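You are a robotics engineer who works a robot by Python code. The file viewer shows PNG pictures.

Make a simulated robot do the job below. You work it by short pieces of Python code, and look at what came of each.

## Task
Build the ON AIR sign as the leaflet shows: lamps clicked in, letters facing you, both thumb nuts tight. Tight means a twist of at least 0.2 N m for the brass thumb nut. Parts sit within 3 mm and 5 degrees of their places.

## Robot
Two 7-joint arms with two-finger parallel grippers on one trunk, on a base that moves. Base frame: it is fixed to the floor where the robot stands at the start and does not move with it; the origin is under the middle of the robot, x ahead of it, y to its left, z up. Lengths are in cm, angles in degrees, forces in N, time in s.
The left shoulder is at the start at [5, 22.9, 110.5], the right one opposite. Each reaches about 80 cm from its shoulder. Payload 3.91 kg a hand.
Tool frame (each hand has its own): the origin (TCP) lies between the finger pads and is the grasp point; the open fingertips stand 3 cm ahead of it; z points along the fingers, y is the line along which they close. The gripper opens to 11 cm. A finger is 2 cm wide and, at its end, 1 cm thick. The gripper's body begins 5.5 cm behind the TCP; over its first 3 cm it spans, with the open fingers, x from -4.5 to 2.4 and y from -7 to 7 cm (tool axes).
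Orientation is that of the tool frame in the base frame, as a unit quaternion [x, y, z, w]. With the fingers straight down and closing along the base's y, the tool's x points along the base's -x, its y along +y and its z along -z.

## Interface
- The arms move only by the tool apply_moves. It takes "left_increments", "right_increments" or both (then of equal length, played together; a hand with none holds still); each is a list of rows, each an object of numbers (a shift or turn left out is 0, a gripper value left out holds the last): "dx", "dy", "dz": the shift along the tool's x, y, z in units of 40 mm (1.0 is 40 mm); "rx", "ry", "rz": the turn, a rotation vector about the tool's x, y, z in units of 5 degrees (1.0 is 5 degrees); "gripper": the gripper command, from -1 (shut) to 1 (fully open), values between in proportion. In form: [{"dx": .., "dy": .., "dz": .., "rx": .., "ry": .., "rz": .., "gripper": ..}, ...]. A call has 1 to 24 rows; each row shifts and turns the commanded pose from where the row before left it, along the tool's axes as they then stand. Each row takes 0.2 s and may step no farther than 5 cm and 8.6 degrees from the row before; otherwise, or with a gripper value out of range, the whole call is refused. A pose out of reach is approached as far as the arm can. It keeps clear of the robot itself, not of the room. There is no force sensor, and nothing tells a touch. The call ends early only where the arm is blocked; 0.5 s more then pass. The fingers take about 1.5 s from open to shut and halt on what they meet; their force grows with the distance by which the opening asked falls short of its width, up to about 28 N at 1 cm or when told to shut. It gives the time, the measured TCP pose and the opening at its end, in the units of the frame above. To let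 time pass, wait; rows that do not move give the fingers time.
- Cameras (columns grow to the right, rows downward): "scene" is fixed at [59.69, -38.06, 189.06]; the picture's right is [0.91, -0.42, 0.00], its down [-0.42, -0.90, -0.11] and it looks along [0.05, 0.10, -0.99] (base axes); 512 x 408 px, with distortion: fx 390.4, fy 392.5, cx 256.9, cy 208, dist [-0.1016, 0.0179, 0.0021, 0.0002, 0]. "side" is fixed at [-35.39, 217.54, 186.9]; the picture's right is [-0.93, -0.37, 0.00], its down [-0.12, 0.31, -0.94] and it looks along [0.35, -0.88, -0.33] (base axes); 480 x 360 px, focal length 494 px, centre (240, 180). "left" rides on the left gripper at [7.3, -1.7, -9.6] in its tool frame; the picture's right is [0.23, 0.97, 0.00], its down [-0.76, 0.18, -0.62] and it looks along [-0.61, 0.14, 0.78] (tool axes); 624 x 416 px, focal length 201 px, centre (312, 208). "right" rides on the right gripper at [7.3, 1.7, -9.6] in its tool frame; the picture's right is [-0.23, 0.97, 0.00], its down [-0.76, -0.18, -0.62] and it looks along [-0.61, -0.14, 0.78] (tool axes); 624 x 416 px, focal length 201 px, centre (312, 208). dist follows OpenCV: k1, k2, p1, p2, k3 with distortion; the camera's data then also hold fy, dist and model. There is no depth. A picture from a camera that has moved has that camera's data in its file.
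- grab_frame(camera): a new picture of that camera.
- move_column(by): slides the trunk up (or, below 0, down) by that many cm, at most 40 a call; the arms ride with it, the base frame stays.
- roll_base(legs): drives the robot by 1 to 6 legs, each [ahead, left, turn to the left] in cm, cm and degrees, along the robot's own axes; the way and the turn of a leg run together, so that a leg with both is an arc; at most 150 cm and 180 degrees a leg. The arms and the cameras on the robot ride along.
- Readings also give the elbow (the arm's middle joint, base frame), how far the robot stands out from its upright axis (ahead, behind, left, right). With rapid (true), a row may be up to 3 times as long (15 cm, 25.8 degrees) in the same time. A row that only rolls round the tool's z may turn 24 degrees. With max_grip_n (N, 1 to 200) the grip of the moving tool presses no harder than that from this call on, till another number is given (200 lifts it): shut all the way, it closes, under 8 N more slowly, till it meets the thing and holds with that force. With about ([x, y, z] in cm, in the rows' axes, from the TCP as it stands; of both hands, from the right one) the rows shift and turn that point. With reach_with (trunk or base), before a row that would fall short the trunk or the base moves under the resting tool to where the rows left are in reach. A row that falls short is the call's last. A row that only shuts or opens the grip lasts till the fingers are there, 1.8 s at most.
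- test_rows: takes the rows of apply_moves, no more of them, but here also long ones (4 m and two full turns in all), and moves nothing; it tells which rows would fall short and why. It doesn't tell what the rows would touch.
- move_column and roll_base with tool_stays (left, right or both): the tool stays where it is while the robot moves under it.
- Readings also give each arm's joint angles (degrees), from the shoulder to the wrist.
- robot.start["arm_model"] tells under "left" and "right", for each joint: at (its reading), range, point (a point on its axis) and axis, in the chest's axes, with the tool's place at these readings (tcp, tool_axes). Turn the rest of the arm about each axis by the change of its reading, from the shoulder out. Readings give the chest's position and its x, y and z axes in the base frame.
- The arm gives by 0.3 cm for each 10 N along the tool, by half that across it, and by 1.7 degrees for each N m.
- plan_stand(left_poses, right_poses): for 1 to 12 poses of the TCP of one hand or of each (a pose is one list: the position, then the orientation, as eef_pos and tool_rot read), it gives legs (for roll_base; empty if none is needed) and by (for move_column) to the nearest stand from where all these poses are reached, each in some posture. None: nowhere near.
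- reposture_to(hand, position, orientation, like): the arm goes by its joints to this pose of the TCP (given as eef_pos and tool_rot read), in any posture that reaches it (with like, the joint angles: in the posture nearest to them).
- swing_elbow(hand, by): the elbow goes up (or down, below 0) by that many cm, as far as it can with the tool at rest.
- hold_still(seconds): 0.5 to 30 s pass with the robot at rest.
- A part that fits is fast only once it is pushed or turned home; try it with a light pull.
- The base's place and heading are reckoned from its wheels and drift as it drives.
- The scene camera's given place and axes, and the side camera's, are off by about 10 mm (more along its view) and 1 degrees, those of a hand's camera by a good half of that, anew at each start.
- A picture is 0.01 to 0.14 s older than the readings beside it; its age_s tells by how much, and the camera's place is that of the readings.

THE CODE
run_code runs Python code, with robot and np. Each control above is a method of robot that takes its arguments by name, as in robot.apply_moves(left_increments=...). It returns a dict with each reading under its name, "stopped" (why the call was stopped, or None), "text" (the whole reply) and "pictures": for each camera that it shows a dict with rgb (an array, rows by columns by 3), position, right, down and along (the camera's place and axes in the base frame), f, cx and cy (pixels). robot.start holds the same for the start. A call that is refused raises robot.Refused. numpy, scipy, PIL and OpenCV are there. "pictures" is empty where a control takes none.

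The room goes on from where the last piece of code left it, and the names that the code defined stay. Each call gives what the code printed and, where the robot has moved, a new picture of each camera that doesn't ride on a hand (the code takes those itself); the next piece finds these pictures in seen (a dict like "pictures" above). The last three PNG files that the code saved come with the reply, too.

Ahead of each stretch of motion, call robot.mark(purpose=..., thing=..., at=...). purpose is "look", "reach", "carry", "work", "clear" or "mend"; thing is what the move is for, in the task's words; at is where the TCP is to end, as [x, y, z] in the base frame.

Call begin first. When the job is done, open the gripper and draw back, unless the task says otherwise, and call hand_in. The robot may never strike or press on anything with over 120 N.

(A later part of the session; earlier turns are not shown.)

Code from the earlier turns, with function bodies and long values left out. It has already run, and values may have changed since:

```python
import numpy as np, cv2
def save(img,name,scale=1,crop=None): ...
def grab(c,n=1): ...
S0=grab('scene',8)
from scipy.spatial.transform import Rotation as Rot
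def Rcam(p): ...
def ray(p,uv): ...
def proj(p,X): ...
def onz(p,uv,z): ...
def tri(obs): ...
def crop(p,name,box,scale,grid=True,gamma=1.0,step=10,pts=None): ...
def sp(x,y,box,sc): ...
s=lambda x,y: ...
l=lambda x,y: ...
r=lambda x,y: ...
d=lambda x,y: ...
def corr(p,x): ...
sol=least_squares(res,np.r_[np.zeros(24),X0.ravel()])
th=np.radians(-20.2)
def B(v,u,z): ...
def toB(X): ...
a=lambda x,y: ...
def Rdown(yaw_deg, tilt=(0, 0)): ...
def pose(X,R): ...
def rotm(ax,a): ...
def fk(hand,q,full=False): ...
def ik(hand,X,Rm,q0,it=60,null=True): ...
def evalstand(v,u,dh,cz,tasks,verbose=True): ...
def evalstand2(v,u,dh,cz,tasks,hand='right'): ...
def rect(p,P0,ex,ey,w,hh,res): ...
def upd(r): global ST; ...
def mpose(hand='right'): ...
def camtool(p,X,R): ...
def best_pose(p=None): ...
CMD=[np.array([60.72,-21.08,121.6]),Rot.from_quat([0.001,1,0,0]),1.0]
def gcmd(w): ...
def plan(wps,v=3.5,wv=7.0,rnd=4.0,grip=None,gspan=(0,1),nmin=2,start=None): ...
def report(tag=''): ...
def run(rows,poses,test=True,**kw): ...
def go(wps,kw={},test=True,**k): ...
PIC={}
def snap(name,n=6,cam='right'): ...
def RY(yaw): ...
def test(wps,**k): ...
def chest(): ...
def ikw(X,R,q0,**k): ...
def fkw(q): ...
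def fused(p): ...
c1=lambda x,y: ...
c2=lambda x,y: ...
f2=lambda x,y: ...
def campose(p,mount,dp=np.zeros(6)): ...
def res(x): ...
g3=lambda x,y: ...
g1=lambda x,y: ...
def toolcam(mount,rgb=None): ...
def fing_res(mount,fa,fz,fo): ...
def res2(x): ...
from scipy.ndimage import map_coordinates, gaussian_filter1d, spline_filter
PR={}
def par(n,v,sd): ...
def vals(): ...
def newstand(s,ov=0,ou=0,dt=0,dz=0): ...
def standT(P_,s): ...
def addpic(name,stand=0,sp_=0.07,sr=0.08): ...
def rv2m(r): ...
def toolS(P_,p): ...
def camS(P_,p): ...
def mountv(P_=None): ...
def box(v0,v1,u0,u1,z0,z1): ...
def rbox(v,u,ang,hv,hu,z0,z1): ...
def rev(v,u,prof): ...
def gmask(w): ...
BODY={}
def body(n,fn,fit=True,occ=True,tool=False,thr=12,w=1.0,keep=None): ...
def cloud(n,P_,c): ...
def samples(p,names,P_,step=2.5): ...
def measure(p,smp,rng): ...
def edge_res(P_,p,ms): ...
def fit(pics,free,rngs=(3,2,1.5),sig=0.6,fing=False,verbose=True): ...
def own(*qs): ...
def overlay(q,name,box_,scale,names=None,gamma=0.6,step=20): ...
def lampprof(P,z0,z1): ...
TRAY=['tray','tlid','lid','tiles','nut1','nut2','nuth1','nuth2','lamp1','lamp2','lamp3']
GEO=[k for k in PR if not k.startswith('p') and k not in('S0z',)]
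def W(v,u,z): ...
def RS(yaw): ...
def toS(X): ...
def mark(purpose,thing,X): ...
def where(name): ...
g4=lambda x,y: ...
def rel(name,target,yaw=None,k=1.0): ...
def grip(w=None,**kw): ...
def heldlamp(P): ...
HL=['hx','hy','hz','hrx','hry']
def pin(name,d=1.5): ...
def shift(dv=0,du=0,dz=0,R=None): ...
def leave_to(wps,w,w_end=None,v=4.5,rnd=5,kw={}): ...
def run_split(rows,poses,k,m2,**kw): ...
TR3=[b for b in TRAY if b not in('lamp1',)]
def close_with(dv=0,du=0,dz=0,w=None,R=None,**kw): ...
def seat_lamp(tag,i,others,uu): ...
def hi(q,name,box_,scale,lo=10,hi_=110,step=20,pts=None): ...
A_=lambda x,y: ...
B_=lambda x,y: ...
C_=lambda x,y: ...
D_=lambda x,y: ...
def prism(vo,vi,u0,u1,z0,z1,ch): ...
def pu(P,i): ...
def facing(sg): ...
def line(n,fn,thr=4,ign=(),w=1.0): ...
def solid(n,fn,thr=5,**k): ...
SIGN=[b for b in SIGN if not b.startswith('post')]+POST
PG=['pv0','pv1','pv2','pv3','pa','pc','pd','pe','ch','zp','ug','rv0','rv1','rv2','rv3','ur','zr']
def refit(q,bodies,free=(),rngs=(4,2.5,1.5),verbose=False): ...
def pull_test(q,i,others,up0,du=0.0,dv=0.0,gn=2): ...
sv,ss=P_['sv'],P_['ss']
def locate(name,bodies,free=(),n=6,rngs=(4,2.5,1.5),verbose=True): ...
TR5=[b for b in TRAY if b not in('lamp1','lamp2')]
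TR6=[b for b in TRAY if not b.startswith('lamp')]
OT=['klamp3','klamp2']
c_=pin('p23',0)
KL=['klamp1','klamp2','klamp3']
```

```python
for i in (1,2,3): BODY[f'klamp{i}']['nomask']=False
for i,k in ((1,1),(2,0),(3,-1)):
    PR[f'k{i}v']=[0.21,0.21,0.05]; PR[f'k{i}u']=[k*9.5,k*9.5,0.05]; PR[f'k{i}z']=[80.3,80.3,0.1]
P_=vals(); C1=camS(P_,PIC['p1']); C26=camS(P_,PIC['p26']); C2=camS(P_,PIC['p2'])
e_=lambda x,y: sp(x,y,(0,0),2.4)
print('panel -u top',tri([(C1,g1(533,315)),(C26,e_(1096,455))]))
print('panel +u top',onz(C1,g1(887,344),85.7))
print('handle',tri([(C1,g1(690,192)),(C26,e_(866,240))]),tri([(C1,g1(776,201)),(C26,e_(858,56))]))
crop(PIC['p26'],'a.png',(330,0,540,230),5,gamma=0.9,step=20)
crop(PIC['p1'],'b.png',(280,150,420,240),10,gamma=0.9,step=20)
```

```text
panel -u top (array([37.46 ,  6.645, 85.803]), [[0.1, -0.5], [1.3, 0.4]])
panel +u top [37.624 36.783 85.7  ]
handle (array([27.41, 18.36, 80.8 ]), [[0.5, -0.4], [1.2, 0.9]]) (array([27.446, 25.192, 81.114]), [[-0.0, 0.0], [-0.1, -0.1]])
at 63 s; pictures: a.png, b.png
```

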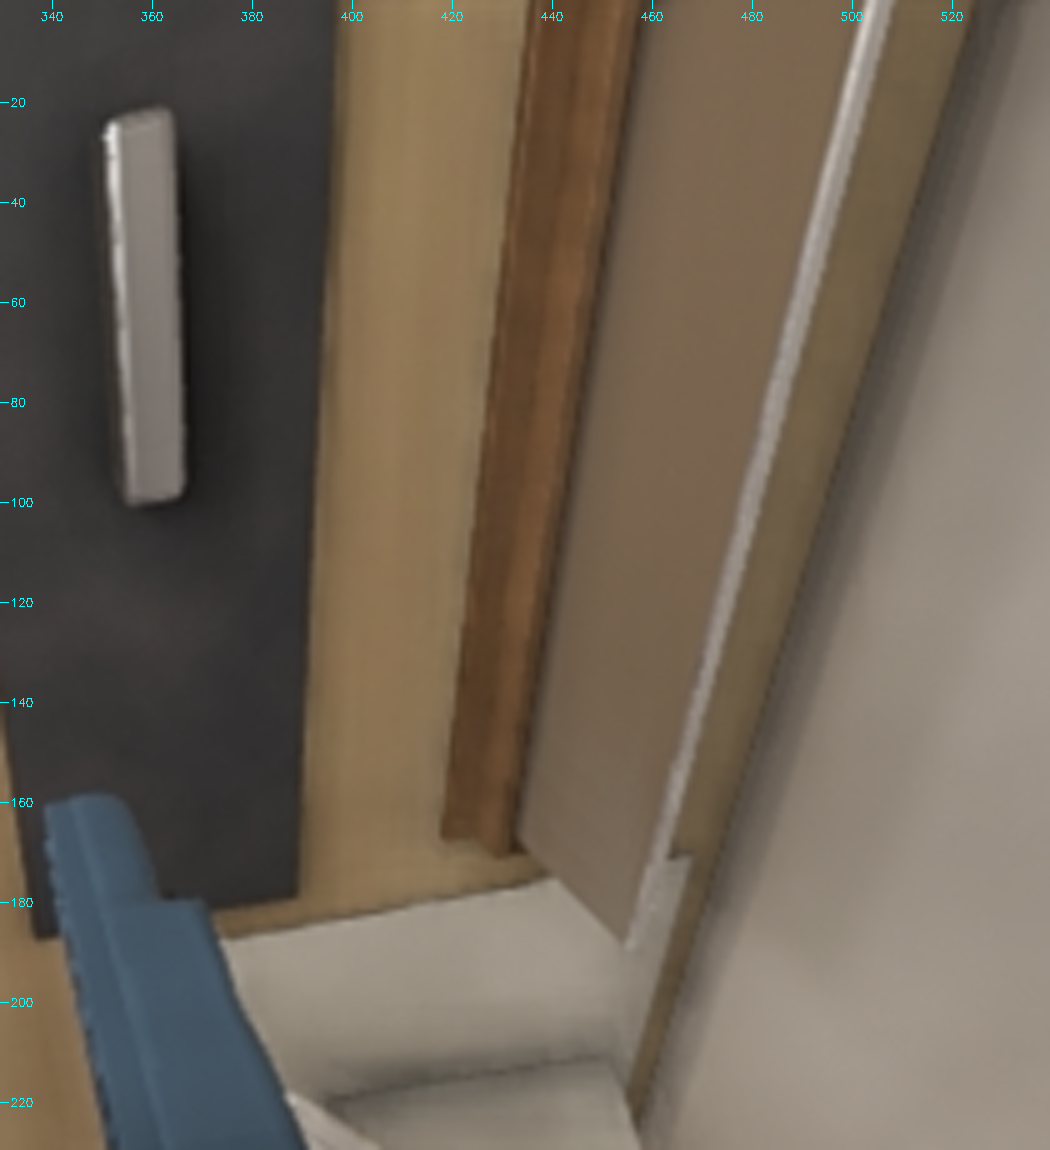

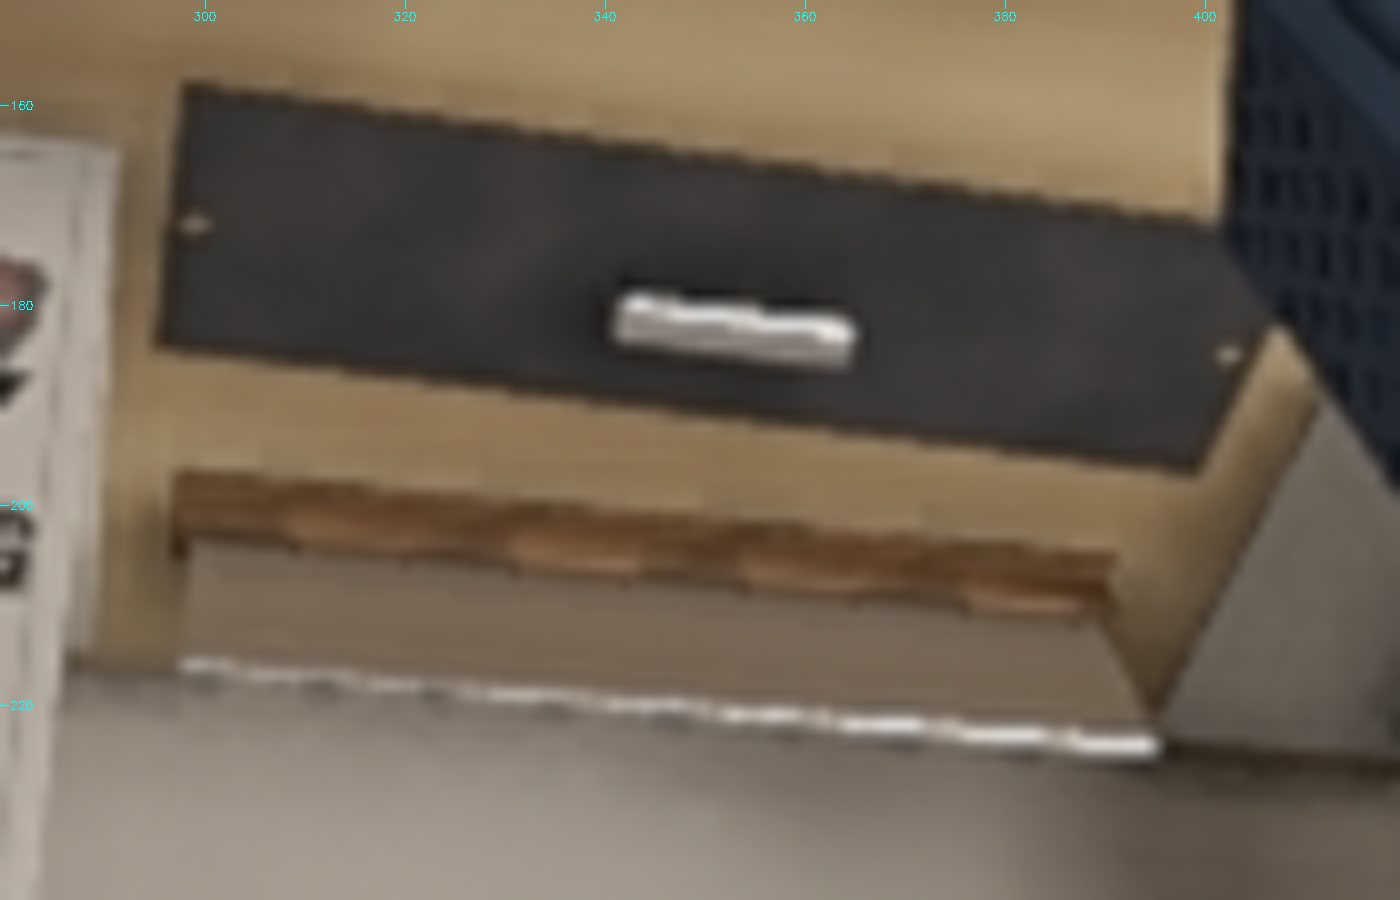

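```python
for n,v_,sd in [('av',37.5,.3),('au',21.65,.3),('aa',0,1),('ah',15.0,.2),('at',0.15,.05),('az',85.75,.3),('al',0,1.5),('gh',3.45,.2),('gw',0.55,.15),('gz',80.9,.4),('gv',0,.1),('gu',0,.1)]: par(n,v_,sd)
def panelX(P,pts):
    pts=np.array(pts,float)  # local (v,u,z below top)
    return pts@rotm([0,1,0],np.radians(P['al'])).T@rotm([0,0,1],np.radians(P['aa'])).T+[P['av'],P['au'],P['az']]
body('ptop',lambda P:panelX(P,[[a_*P['at'],b_*P['ah'],0] for a_ in(-1,1) for b_ in(-1,1)]),occ=False,thr=6)
body('pend0',lambda P:panelX(P,[[-P['at'],-P['ah'],0],[-P['at'],-P['ah'],-6]]),occ=False,thr=3)
body('pend1',lambda P:panelX(P,[[-P['at'],P['ah'],0],[-P['at'],P['ah'],-6]]),occ=False,thr=3)
def lidX(P,pts): return np.array(pts,float)@rotm([0,0,1],np.radians(P['da'])).T+[P['dv'],P['du'],0]
body('handle',lambda P:lidX(P,box(P['gv']-P['gw'],P['gv']+P['gw'],P['gu']-P['gh'],P['gu']+P['gh'],P['gz']-0.7,P['gz'])),w=0.5)
par('dho',15.94,.2);par('dhr',0.4,.1)
for s_,sg in (('L',1),('R',-1)):
    body('lh'+s_,lambda P,sg=sg:lidX(P,rev(0,sg*P['dho'],[(P['dhr'],P['dz'])])),occ=False,w=0.5); BODY['lh'+s_]['ign']=('lid',)
PAN=['ptop','pend0','pend1']; PP=['av','au','aa','ah','at','az','al']; HP=['gh','gw','gz']
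SETS={q:SIGN+TRAY+['handle'] for q in ('p1','p2','p3')}; SETS['p1']=SETS['p1']+PAN
SETS['p7']=SIGN+['hl_occ']; SETS['p14']=SIGN+['hl_occ','klamp3']; SETS['p22']=SIGN+['hl_occ','klamp3','klamp2','tray','nut1','nut2','nuth1','nuth2']
SETS['p20']=SIGN+TR5; SETS['p12']=SIGN+TR3; SETS['p26']=SIGN+KL+TR6+PAN+['handle']
BODY['nut1']['keep']=BODY['nut2']['keep']=lambda X,P:X[:,2]>P['zn']-0.02
PR['zn0'][0]=78.9
G2=[k for k in GEO if k not in('zn0',)]
fit(SETS,G2+PG+PP+HP+own(*SETS),fing=True,rngs=(2.5,1.5))
where('p26'); overlay('p26','a.png',(240,0,560,230),4.5,gamma=0.8)
```

```text
p1 819 mad 0.14 dp [-0.07 -0.06 -0.07 -0.02  0.03 -0.  ]
p2 1135 mad 0.13 dp [ 0.02  0.01  0.03  0.    0.07 -0.08]
p3 1196 mad 0.15 dp [-0.04 -0.02 -0.01  0.04 -0.01 -0.02]
p7 1043 mad 0.13 dp [ 0.03 -0.04 -0.08 -0.06 -0.07  0.  ]
p14 1732 mad 0.13 dp [ 0.01 -0.05 -0.02 -0.1  -0.02  0.05]
p22 1547 mad 0.11 dp [-0.    0.   -0.01  0.05 -0.05 -0.01]
p20 495 mad 0.08 dp [-0.07  0.08 -0.05  0.03  0.    0.  ]
p12 593 mad 0.10 dp [ 0.03  0.04 -0.02  0.02 -0.04  0.06]
p26 924 mad 0.18 dp [ 0.18  0.02 -0.03  0.09 -0.05 -0.04]
m0 -0.404±0.030; m1 -0.457±0.019; m2 0.769±0.037; m3 -0.200±0.033; m4 -0.473±0.068; m5 0.127±0.079; fa 0.940±0.013; fz 3.062±0.042; fo 0.027±0.019; S0v -0.028±0.051; S0u 0.289±0.037; S0t 0.319±0.099; zt 77.703±0.020; zb 78.893±0.021; zw 86.506±0.018; hw 4.380±0.004; Lo 16.808±0.016; Li 15.037±0.016; sv 0.206±0.008; ss 9.497±0.013; rs 1.346±0.008; ri 0.621±0.009; zs 80.248±0.024; tv 0.040±0.022; tu 15.942±0.029; rt 0.288±0.012; zst 88.081±0.043; trv 4.007±0.009; tru 28.013±0.025; tra 0.030±0.036; trhv 8.510±0.010; trhu 5.002±0.007; trz 78.028±0.024; rn 1.270±0.007; zn 79.610±0.024; rh 0.301±0.010; n1v 2.535±0.008; n1u 25.540±0.024; n2v 8.370±0.015; n2u 25.861±0.025; rl 1.244±0.004; zl0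 79.421±0.026; zl1 83.783±0.052; rc 0.552±0.064; l1v -1.976±0.014; l1u 30.433±0.030; l2v 4.023±0.016; l2u 30.409±0.028; l3v 10.026±0.020; l3u 30.417±0.028; qv 12.463±0.027; qu 50.967±0.053; qa -0.035±0.057; qhv 5.159±0.020; qhu 8.359±0.026; qz 78.136±0.043; dv 27.516±0.032; du 21.804±0.032; da -1.803±0.060; dhv 4.402±0.013; dhu 16.791±0.036; dz 77.970±0.051; pv0 -4.146±0.004; pv1 -3.843±0.004; pv2 -3.136±0.004; pv3 -2.851±0.004; pa 0.757±0.002; pc 9.561±0.010; pd 3.754±0.005; pe 2.060±0.007; ch 0.033±0.011; zp 86.532±0.018; ug 14.603±0.015; rv0 3.092±0.008; rv1 3.404±0.009; rv2 3.886±0.009; rv3 4.177±0.009; ur 14.542±0.016; zr 86.483±0.021; av 37.416±0.082; au 21.551±0.063; aa -0.060±0.085; ah 14.946±0.082; at 0.187±0.005; az 85.647±0.102; al 0.008±0.746; gh 3.429±0.038; gw 0.592±0.016; gz 80.492±0.071
p26 TCP in sign frame [21.754 17.569 98.04 ] actual-cmd [0.262 0.145 0.04 ] rot err [-0.125  0.036  0.099] yaw -89.84 z axis [-0.036 -0.125]
at 63 s; pictures: a.png
```

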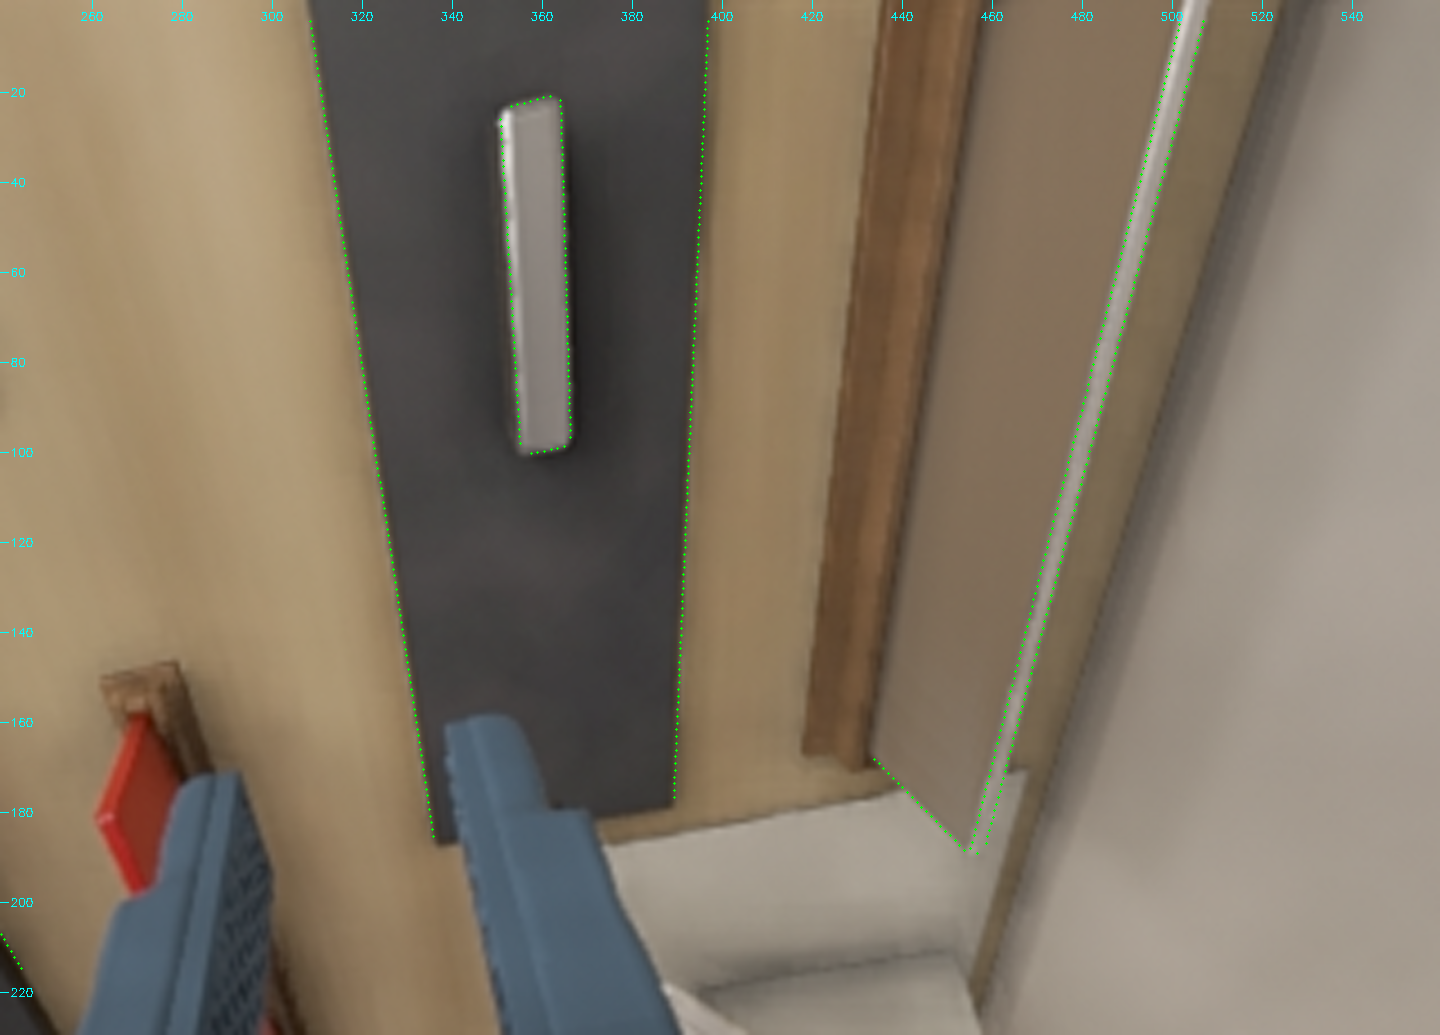

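```python
def after_base(r_,X0c,R0c,ch0):
    """carry the commanded pose along with the chest"""
    C1_,A1=chest(); C0_,A0=ch0
    yaw=np.arctan2(A1[1,0],A1[0,0])-np.arctan2(A0[1,0],A0[0,0]); Rz=Rot.from_euler('z',yaw)
    d=C1_-C0_; X=Rz.apply(X0c-C0_)+C1_; X[2]=X0c[2]
    CMD[0],CMD[1]=X,Rz*R0c
ch0=chest()
r_=upd(robot.roll_base(legs=[[12,0,0]])); print(r_['text'])
after_base(r_,CMD[0],CMD[1],ch0); report()
STAND=1; P_=vals(); newstand(1,P_['S0v'],P_['S0u'],P_['S0t'])
snap('p27'); addpic('p27',1)
SB=['S1v','S1u','S1t']
fit({'p27':SIGN+KL+TR6+PAN+['handle','lhR','lhL']},own('p27')+SB,rngs=(6,4,2.5,1.5)); where('p27')
overlay('p27','a.png',(0,0,624,416),2.4)
```

```text
clock: 68.9
left_eef_pos: [79.7, 17.81, 119.06]
left_tool_rot: [0.001, 1.0, 0.0, 0.0]
left_width: 11.01
left_joint angles: [93.3, 22.2, -65.9, 92.3, -85.5, 115.1, -108.3]
left_elbow: [69.76, 42.96, 124.86]
right_eef_pos: [90.78, -17.71, 98.09]
right_tool_rot: [0.817, 0.577, -0.002, 0.0]
right_width: 2.94
right_joint angles: [89.1, 41.3, -99.1, 73.8, -88.0, 80.7, -38.0]
right_elbow: [64.79, -31.65, 121.74]
trunk travel left (down, up): [-44.6, 5.7]
robot x, y, heading: [34.67, 10.12, -0.1]
stands out: [62.1, 29.5, 39.8, 48.4]
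chest position: [35.02, 10.09, 122.68]
chest axes: [[1.0, 0.0015, 0.0], [-0.0015, 1.0, 0.0], [0.0, 0.0, 1.0]]
stopped in leg 1: the robot was blocked (the scanner: something stands in the base's way); the commanded pose is now the measured one
 t 68.9 stop stopped in leg 1: the robot was blocked (the scanner: something stands in the base's way); the commanded pose is now the measured one | at [31.94 21.8  98.09] meas-cmd [0.22 0.06 0.09] rot [-0.19  0.13  0.16] w 2.94 | q [89.1, 41.3, -99.1, 73.8, -88.0, 80.7, -38.0] elbow [ 12.  -0. 122.] chest z 122.68
p27 854 mad 0.24 dp [ 0.    0.   -0.15  0.03  0.09 -0.  ]
S1v -0.048±0.079; S1u 0.022±0.085; S1t 0.357±0.087
p27 TCP in sign frame [32.128 21.492 97.909] actual-cmd [ 0.225 -0.032 -0.091] rot err [-0.199  0.162  0.228] yaw -89.63 z axis [-0.161 -0.199]
at 69 s; pictures: scene, side, a.png
```

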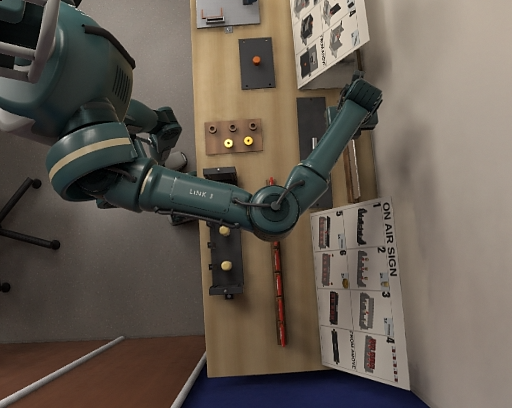

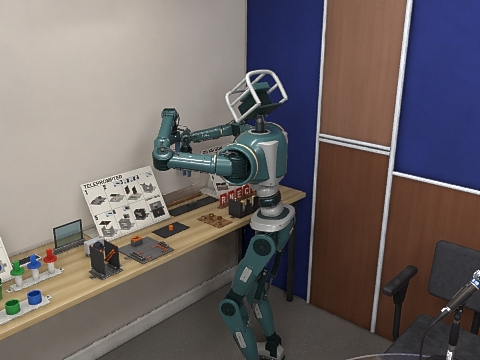

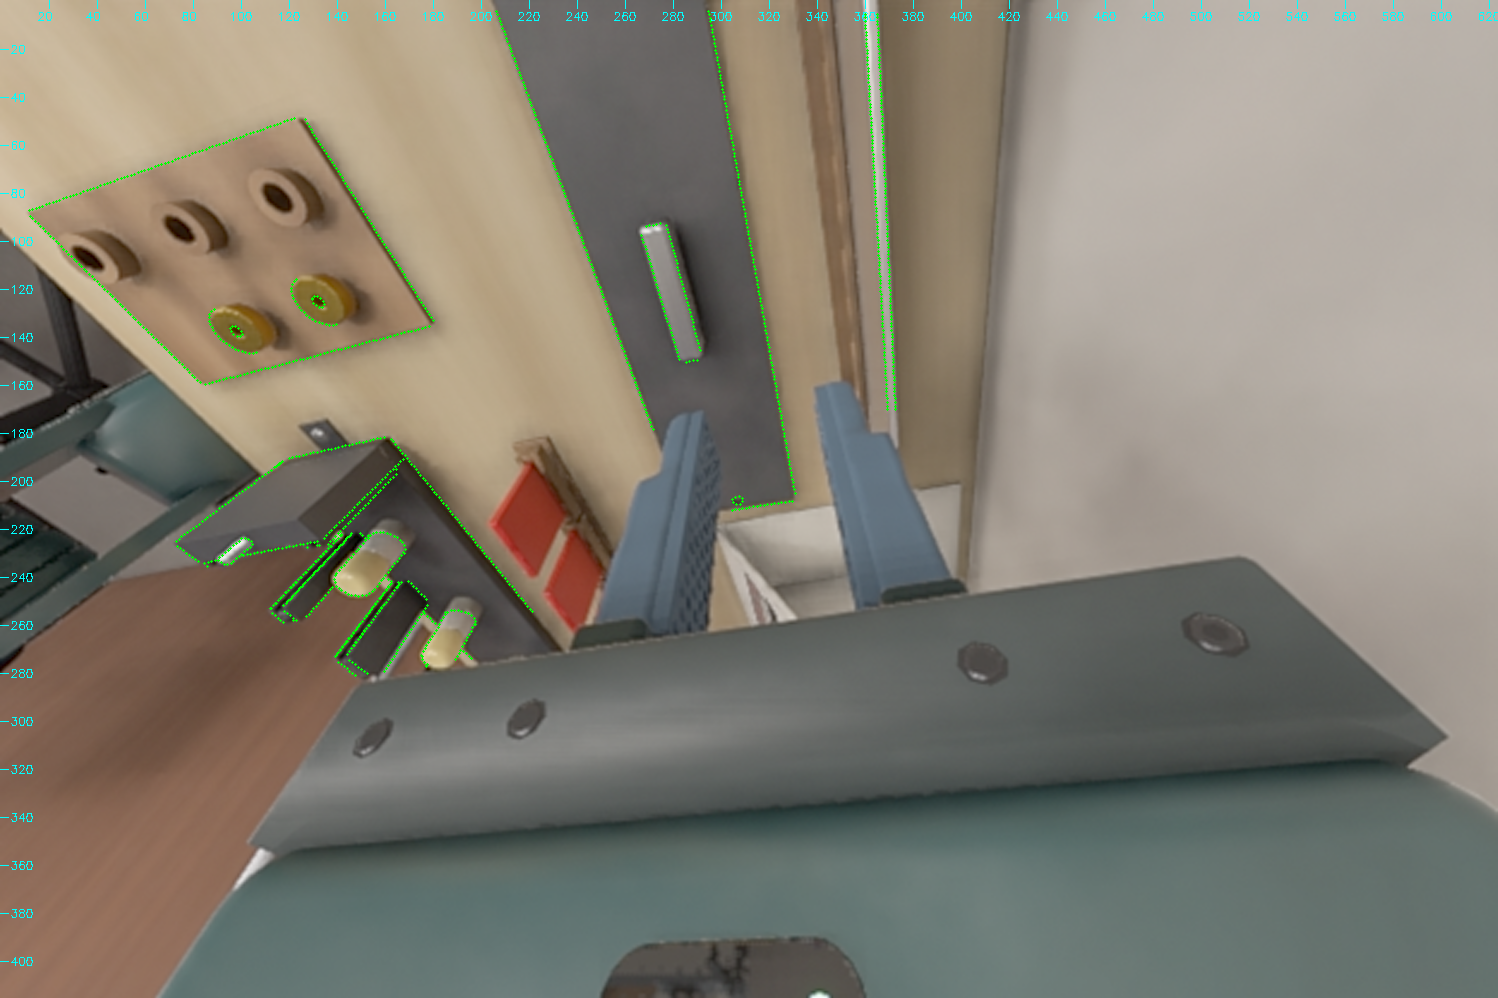

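```python
CMD[0],CMD[1]=PIC['p27']['fz']; PIC['p27']['cmd']=(CMD[0].copy(),CMD[1],CMD[2])
P_=vals(); av,au=P_['av'],P_['au']
test([(W(av,au,97),RS(-90)),(W(av,au,85.7),RS(-90)),(W(av,au,97),RS(-90)),(W(14,4,97),RS(-90))])
go([(W(av-0.1,au,96.5),RS(-90))],v=3)
X,R=locate('p28',SIGN+KL+TR6+PAN+['handle','lhR','lhL'])
overlay('p28','a.png',(0,0,624,416),2.4); crop(PIC['p28'],'b.png',(280,150,370,260),10,gamma=0.9)
```

```text
every row is in reach
 t 70.2 stop None | at [37.16 21.9  96.71] meas-cmd [0.02 0.09 0.21] rot [-0.12  0.22 -0.11] w 2.94 | q [86.3, 32.4, -97.9, 52.6, -86.4, 80.6, -49.8] elbow [ 13.   4. 121.] chest z 122.68
p28 928 mad 0.35 dp [-0.12 -0.05 -0.2  -0.06  0.09  0.07]

p28 TCP in sign frame [37.273 21.542 96.497] actual-cmd [-0.043 -0.009 -0.003] rot err [-0.211  0.294 -0.023] yaw -90.02 z axis [-0.294 -0.211]
at 70 s; pictures: scene, side, a.png, b.png
```

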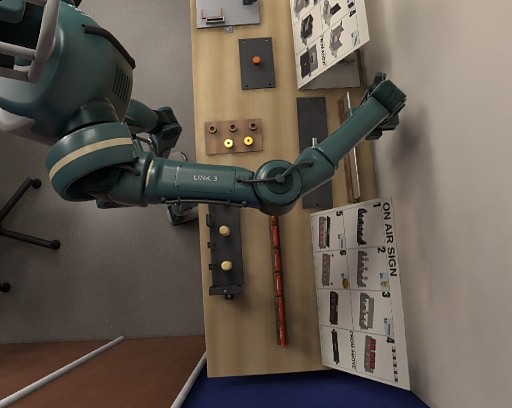

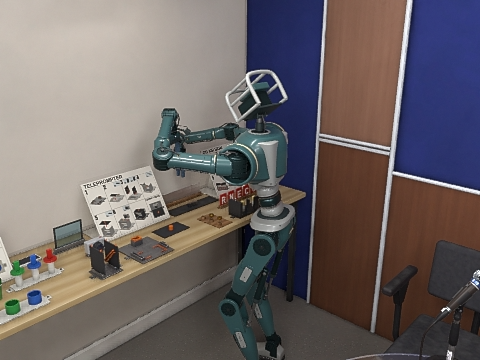

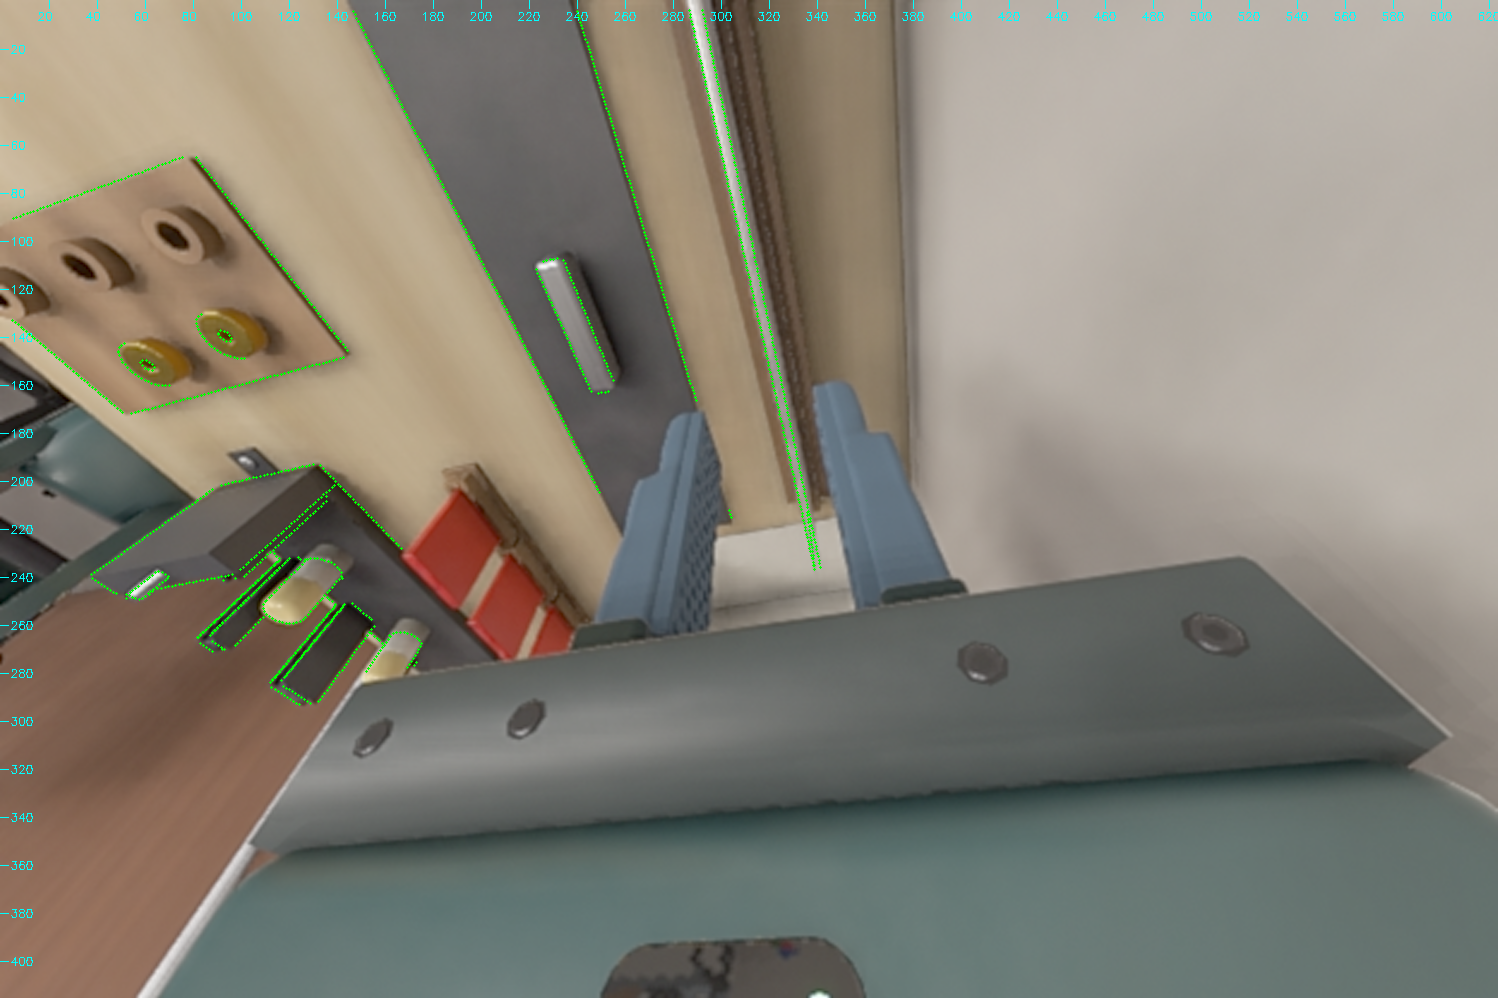

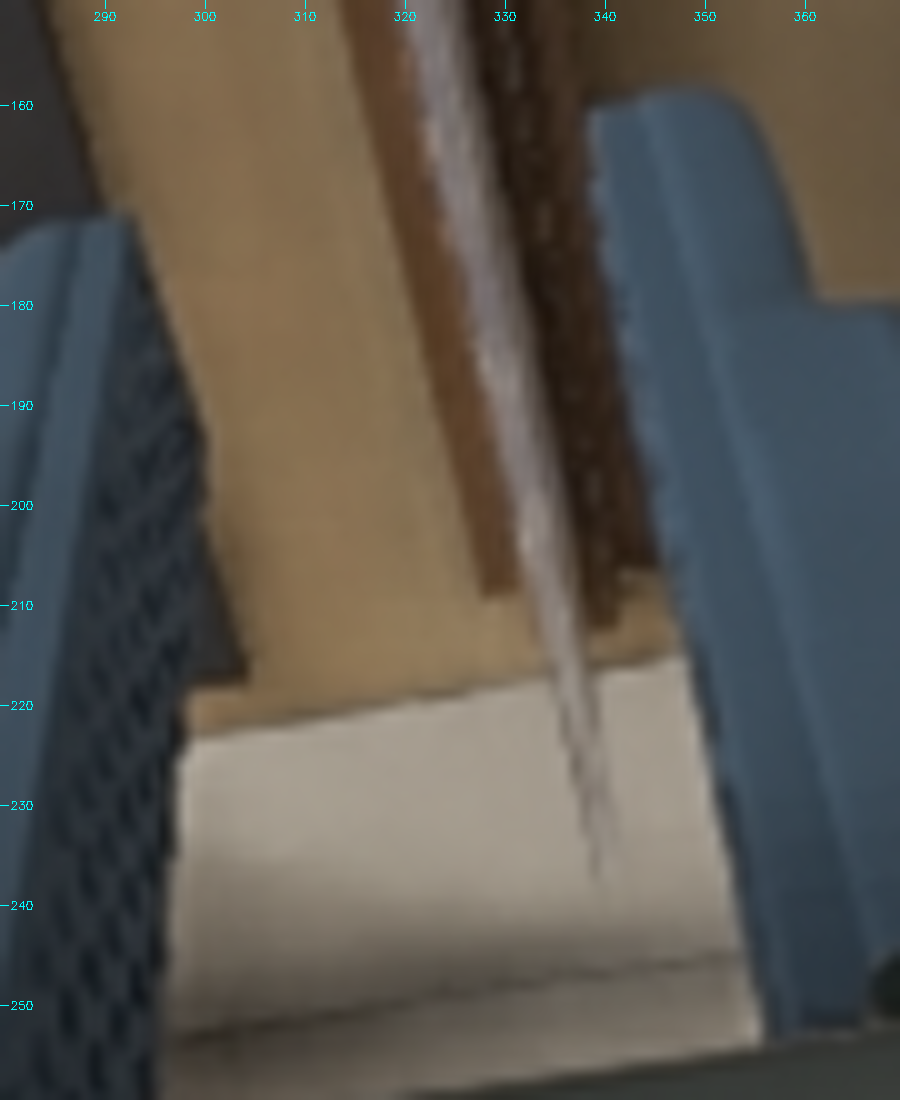

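```python
_camS=camS
def camS(P_,p):
    if 'fixed' not in p: return _camS(P_,p)
    n=p['fixed']; x=np.array([P_[f'{n}_{i}'] for i in range(6)]); R=Rcam(p).T@rv2m(np.radians(x[3:]))
    o=B(0,0.29,0); t=th+np.radians(0.33); A=np.array([[np.cos(t),-np.sin(t),0],[np.sin(t),np.cos(t),0],[0,0,1]])
    R2=A.T@R; c={k:p[k] for k in ('f','cx','cy','fy','dist','rgb') if k in p}
    c.update(position=A.T@(np.array(p['position'])+Rcam(p).T@x[:3]-o),right=R2[:,0],down=R2[:,1],along=R2[:,2],X=np.zeros(3),R=np.eye(3))
    return c
def addfixed(name,p,init=None,maskpoly=None):
    p=dict(p); p['name']=name; p['fixed']=name; PIC[name]=p
    for i in range(6): PR[f'{name}_{i}']=[0 if init is None else init[i],0,1.5]
    H_,W_=p['rgb'].shape[:2]; big=np.zeros((416,624,3),np.uint8); big[:H_,:W_]=p['rgb']; p['rgb']=big
    p['sp']=[spline_filter(big[...,c].astype(np.float32),3) for c in range(3)]
    m=np.ones((416,624),np.uint8); m[3:H_-3,3:W_-3]=0; p['mask']=m
addfixed('sc0',S0,init=sol.x[:6])
fit({'sc0':SIGN+TRAY},own('sc0'),rngs=(3,2,1.5))
body('pbox',lambda P:panelX(P,[[a_*P['at'],b_*P['ah'],c_] for a_ in(-1,1) for b_ in(-1,1) for c_ in (0,-6)]),thr=4,keep=lambda X,P:X[:,2]>P['az']-5.8)
SETS={q:SIGN+TRAY+['handle'] for q in ('p1','p2','p3')}; SETS['p1']=SETS['p1']+PAN
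SETS['p14']=SIGN+['hl_occ','klamp3']; SETS['p22']=SIGN+['hl_occ','klamp3','klamp2','tray','nut1','nut2','nuth1','nuth2']
SETS['p20']=SIGN+TR5
for q in ('p26','p27','p28'): SETS[q]=SIGN+KL+TR6+PAN+['handle','lhR']
SETS['p28']=[b for b in SETS['p28'] if b!='pend0']
SETS['sc0']=SIGN+TRAY+PAN+['handle','lhR','lhL']
BODY['handle']['fn']=lambda P:lidX(P,box(P['gv']-P['gw'],P['gv']+P['gw'],P['gu']-P['gh'],P['gu']+P['gh'],P['gz']-0.1,P['gz']))
BODY['handle']['w']=0.3
PR['S1z'][2]=0.1
fit(SETS,G2+PG+PP+HP+SB+['S1z','dho','dhr']+own(*SETS),fing=True,rngs=(2,1.5))
where('p28'); overlay('sc0','a.png',(280,80,390,220),8,gamma=0.8); overlay('p28','b.png',(0,0,420,300),3.5)
```

```text
sc0 493 mad 0.15 dp [ 0.68 -0.03 -0.45  0.9  -1.05 -0.98]

p1 823 mad 0.16 dp [-0.09 -0.04 -0.07 -0.02 -0.01 -0.  ]
p2 1134 mad 0.13 dp [ 0.02  0.02  0.02 -0.    0.03 -0.07]
p3 1202 mad 0.14 dp [-0.03 -0.02 -0.02  0.04 -0.03 -0.01]
p14 1733 mad 0.12 dp [ 0.04 -0.05 -0.02 -0.09 -0.02  0.06]
p22 1549 mad 0.11 dp [ 0.02 -0.   -0.01  0.05 -0.05 -0.01]
p20 494 mad 0.09 dp [-0.05  0.08 -0.06  0.01  0.01 -0.01]
p26 924 mad 0.15 dp [ 0.21  0.04 -0.01  0.05 -0.08  0.01]
p27 854 mad 0.15 dp [ 0.02  0.01  0.    0.02 -0.   -0.05]
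p28 915 mad 0.16 dp [-0.03 -0.03 -0.05 -0.02  0.05  0.05]
sc0 609 mad 0.15 dp [ 0.82 -0.16 -0.62  0.82 -1.11 -0.97]
m0 -0.399±0.031; m1 -0.453±0.020; m2 0.776±0.040; m3 -0.220±0.034; m4 -0.481±0.075; m5 0.118±0.086; fa 0.940±0.013; fz 3.068±0.042; fo 0.028±0.019; S0v -0.012±0.054; S0u 0.304±0.039; S0t 0.329±0.110; zt 77.694±0.021; zb 78.904±0.021; zw 86.509±0.018; hw 4.375±0.004; Lo 16.797±0.015; Li 15.025±0.015; sv 0.209±0.010; ss 9.489±0.014; rs 1.345±0.010; ri 0.613±0.013; zs 80.253±0.027; tv 0.036±0.022; tu 15.931±0.028; rt 0.286±0.012; zst 88.077±0.044; trv 4.009±0.009; tru 27.997±0.024; tra 0.048±0.039; trhv 8.510±0.010; trhu 4.998±0.007; trz 78.021±0.023; rn 1.269±0.007; zn 79.591±0.023; rh 0.298±0.010; n1v 2.537±0.008; n1u 25.527±0.023; n2v 8.378±0.014; n2u 25.852±0.024; rl 1.253±0.004; zl0 79.394±0.034; zl1 83.788±0.057; rc 0.616±0.065; l1v -1.970±0.015; l1u 30.428±0.029; l2v 4.035±0.021; l2u 30.427±0.030; l3v 10.037±0.022; l3u 30.400±0.028; qv 12.500±0.027; qu 50.989±0.053; qa -0.037±0.061; qhv 5.192±0.022; qhu 8.412±0.030; qz 78.047±0.053; dv 27.532±0.029; du 21.803±0.030; da -1.733±0.043; dhv 4.409±0.008; dhu 16.799±0.030; dz 77.985±0.032; pv0 -4.145±0.004; pv1 -3.845±0.004; pv2 -3.142±0.005; pv3 -2.851±0.004; pa 0.761±0.003; pc 9.552±0.009; pd 3.751±0.006; pe 2.076±0.008; ch 0.025±0.013; zp 86.529±0.018; ug 14.583±0.015; rv0 3.087±0.008; rv1 3.399±0.009; rv2 3.881±0.009; rv3 4.172±0.009; ur 14.533±0.015; zr 86.474±0.022; av 37.525±0.040; au 21.499±0.059; aa 0.047±0.048; ah 15.005±0.063; at 0.191±0.003; az 85.518±0.034; al 0.158±0.669; gh 3.440±0.043; gw 0.654±0.019; gz 80.193±0.065; S1v -0.093±0.083; S1u 0.075±0.098; S1t 0.294±0.129; S1z 0.051±0.058; dho 16.026±0.137; dhr 0.374±0.075
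p28 TCP in sign frame [37.368 21.577 96.598] actual-cmd [0.031 0.038 0.149] rot err [-0.16   0.264 -0.046] yaw -89.98 z axis [-0.264 -0.159]
at 70 s; pictures: a.png, b.png
```

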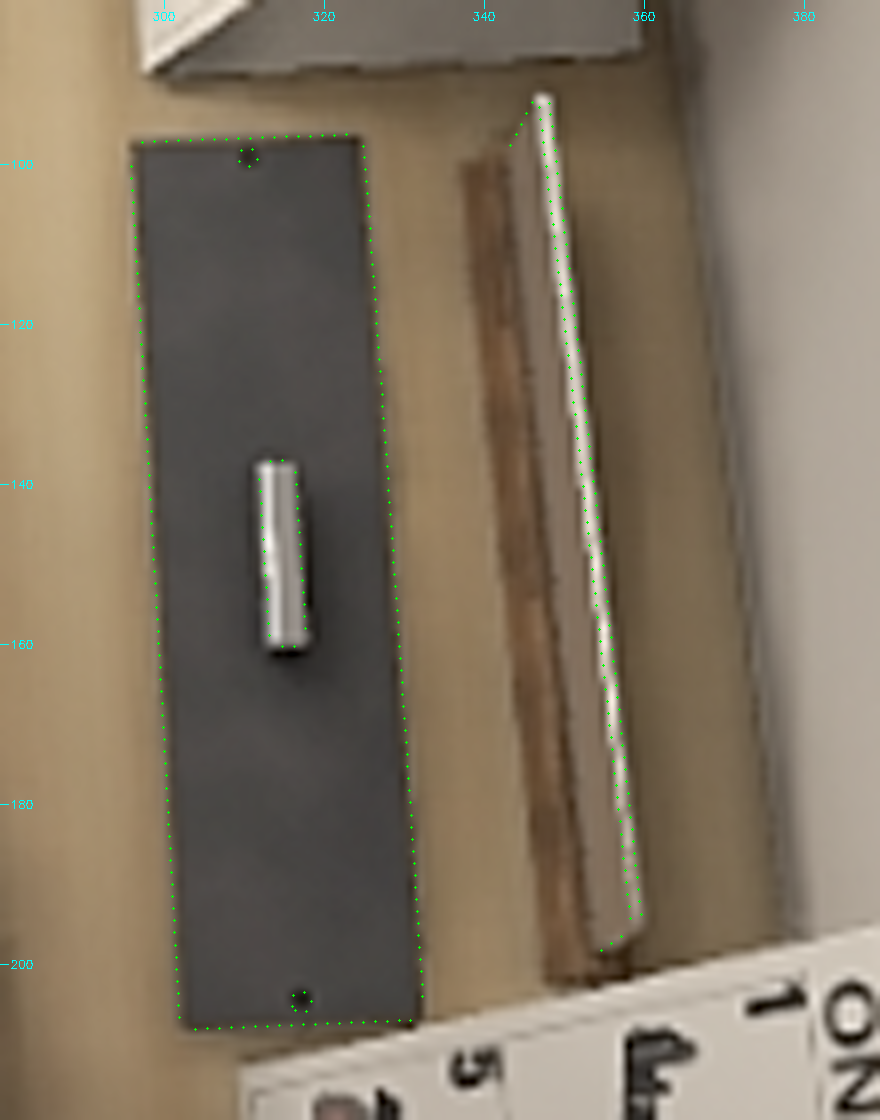

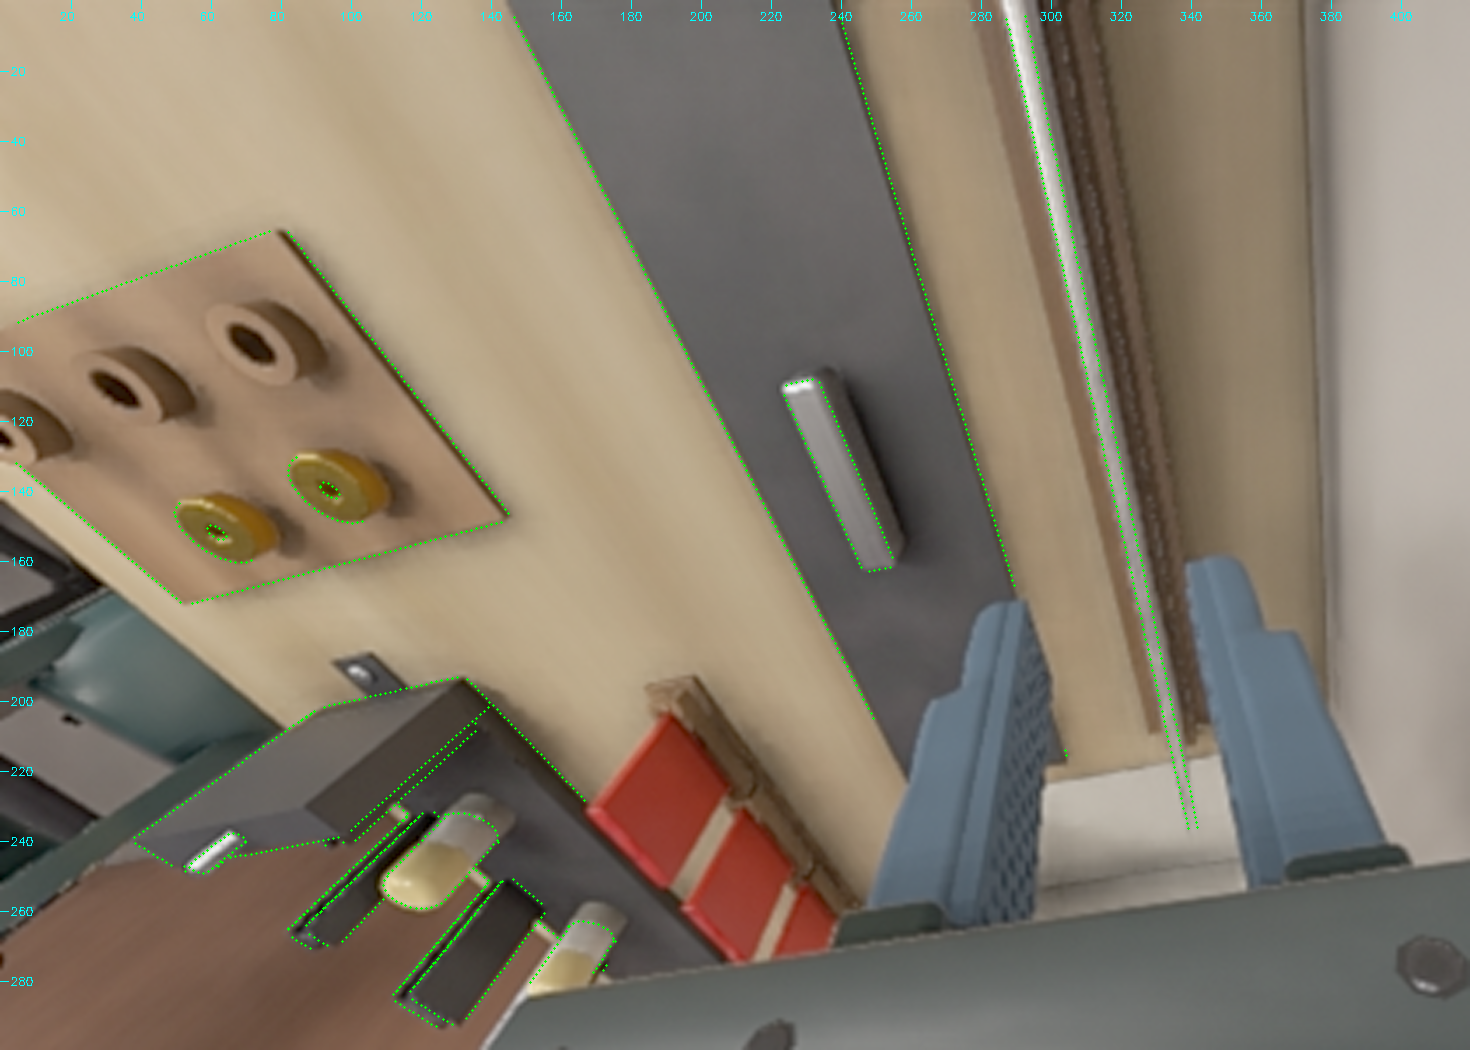

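```python
P_=vals(); av,au=P_['av'],P_['au']
go([rel('p28',(av,au,85.65),-90+P_['aa'],k=0.5)],v=3,grip=gcmd(2.0))
body('lidrack',lambda P:box(36.3,38.8,6,37,77.7,79.6),fit=False)
X,R=locate('p29',SIGN+KL+TR6+['ptop','handle','lhR'])
overlay('p29','a.png',(0,0,624,416),2.4)
```

```text
t 71.8 stop None | at [37.33 22.   85.76] meas-cmd [0.03 0.25 0.13] rot [0.17 0.09 0.05] w 1.92 | q [74.8, 25.6, -97.9, 39.0, -87.2, 70.2, -56.2] elbow [ 12.   8. 115.] chest z 122.69
p29 1009 mad 0.23 dp [ 0.    0.03  0.05 -0.1   0.07 -0.05]

p29 TCP in sign frame [37.517 21.6   85.713] actual-cmd [0.007 0.12  0.137] rot err [ 0.078  0.207 -0.093] yaw -90.02 z axis [-0.075  0.158]
at 72 s; pictures: scene, side, a.png
```

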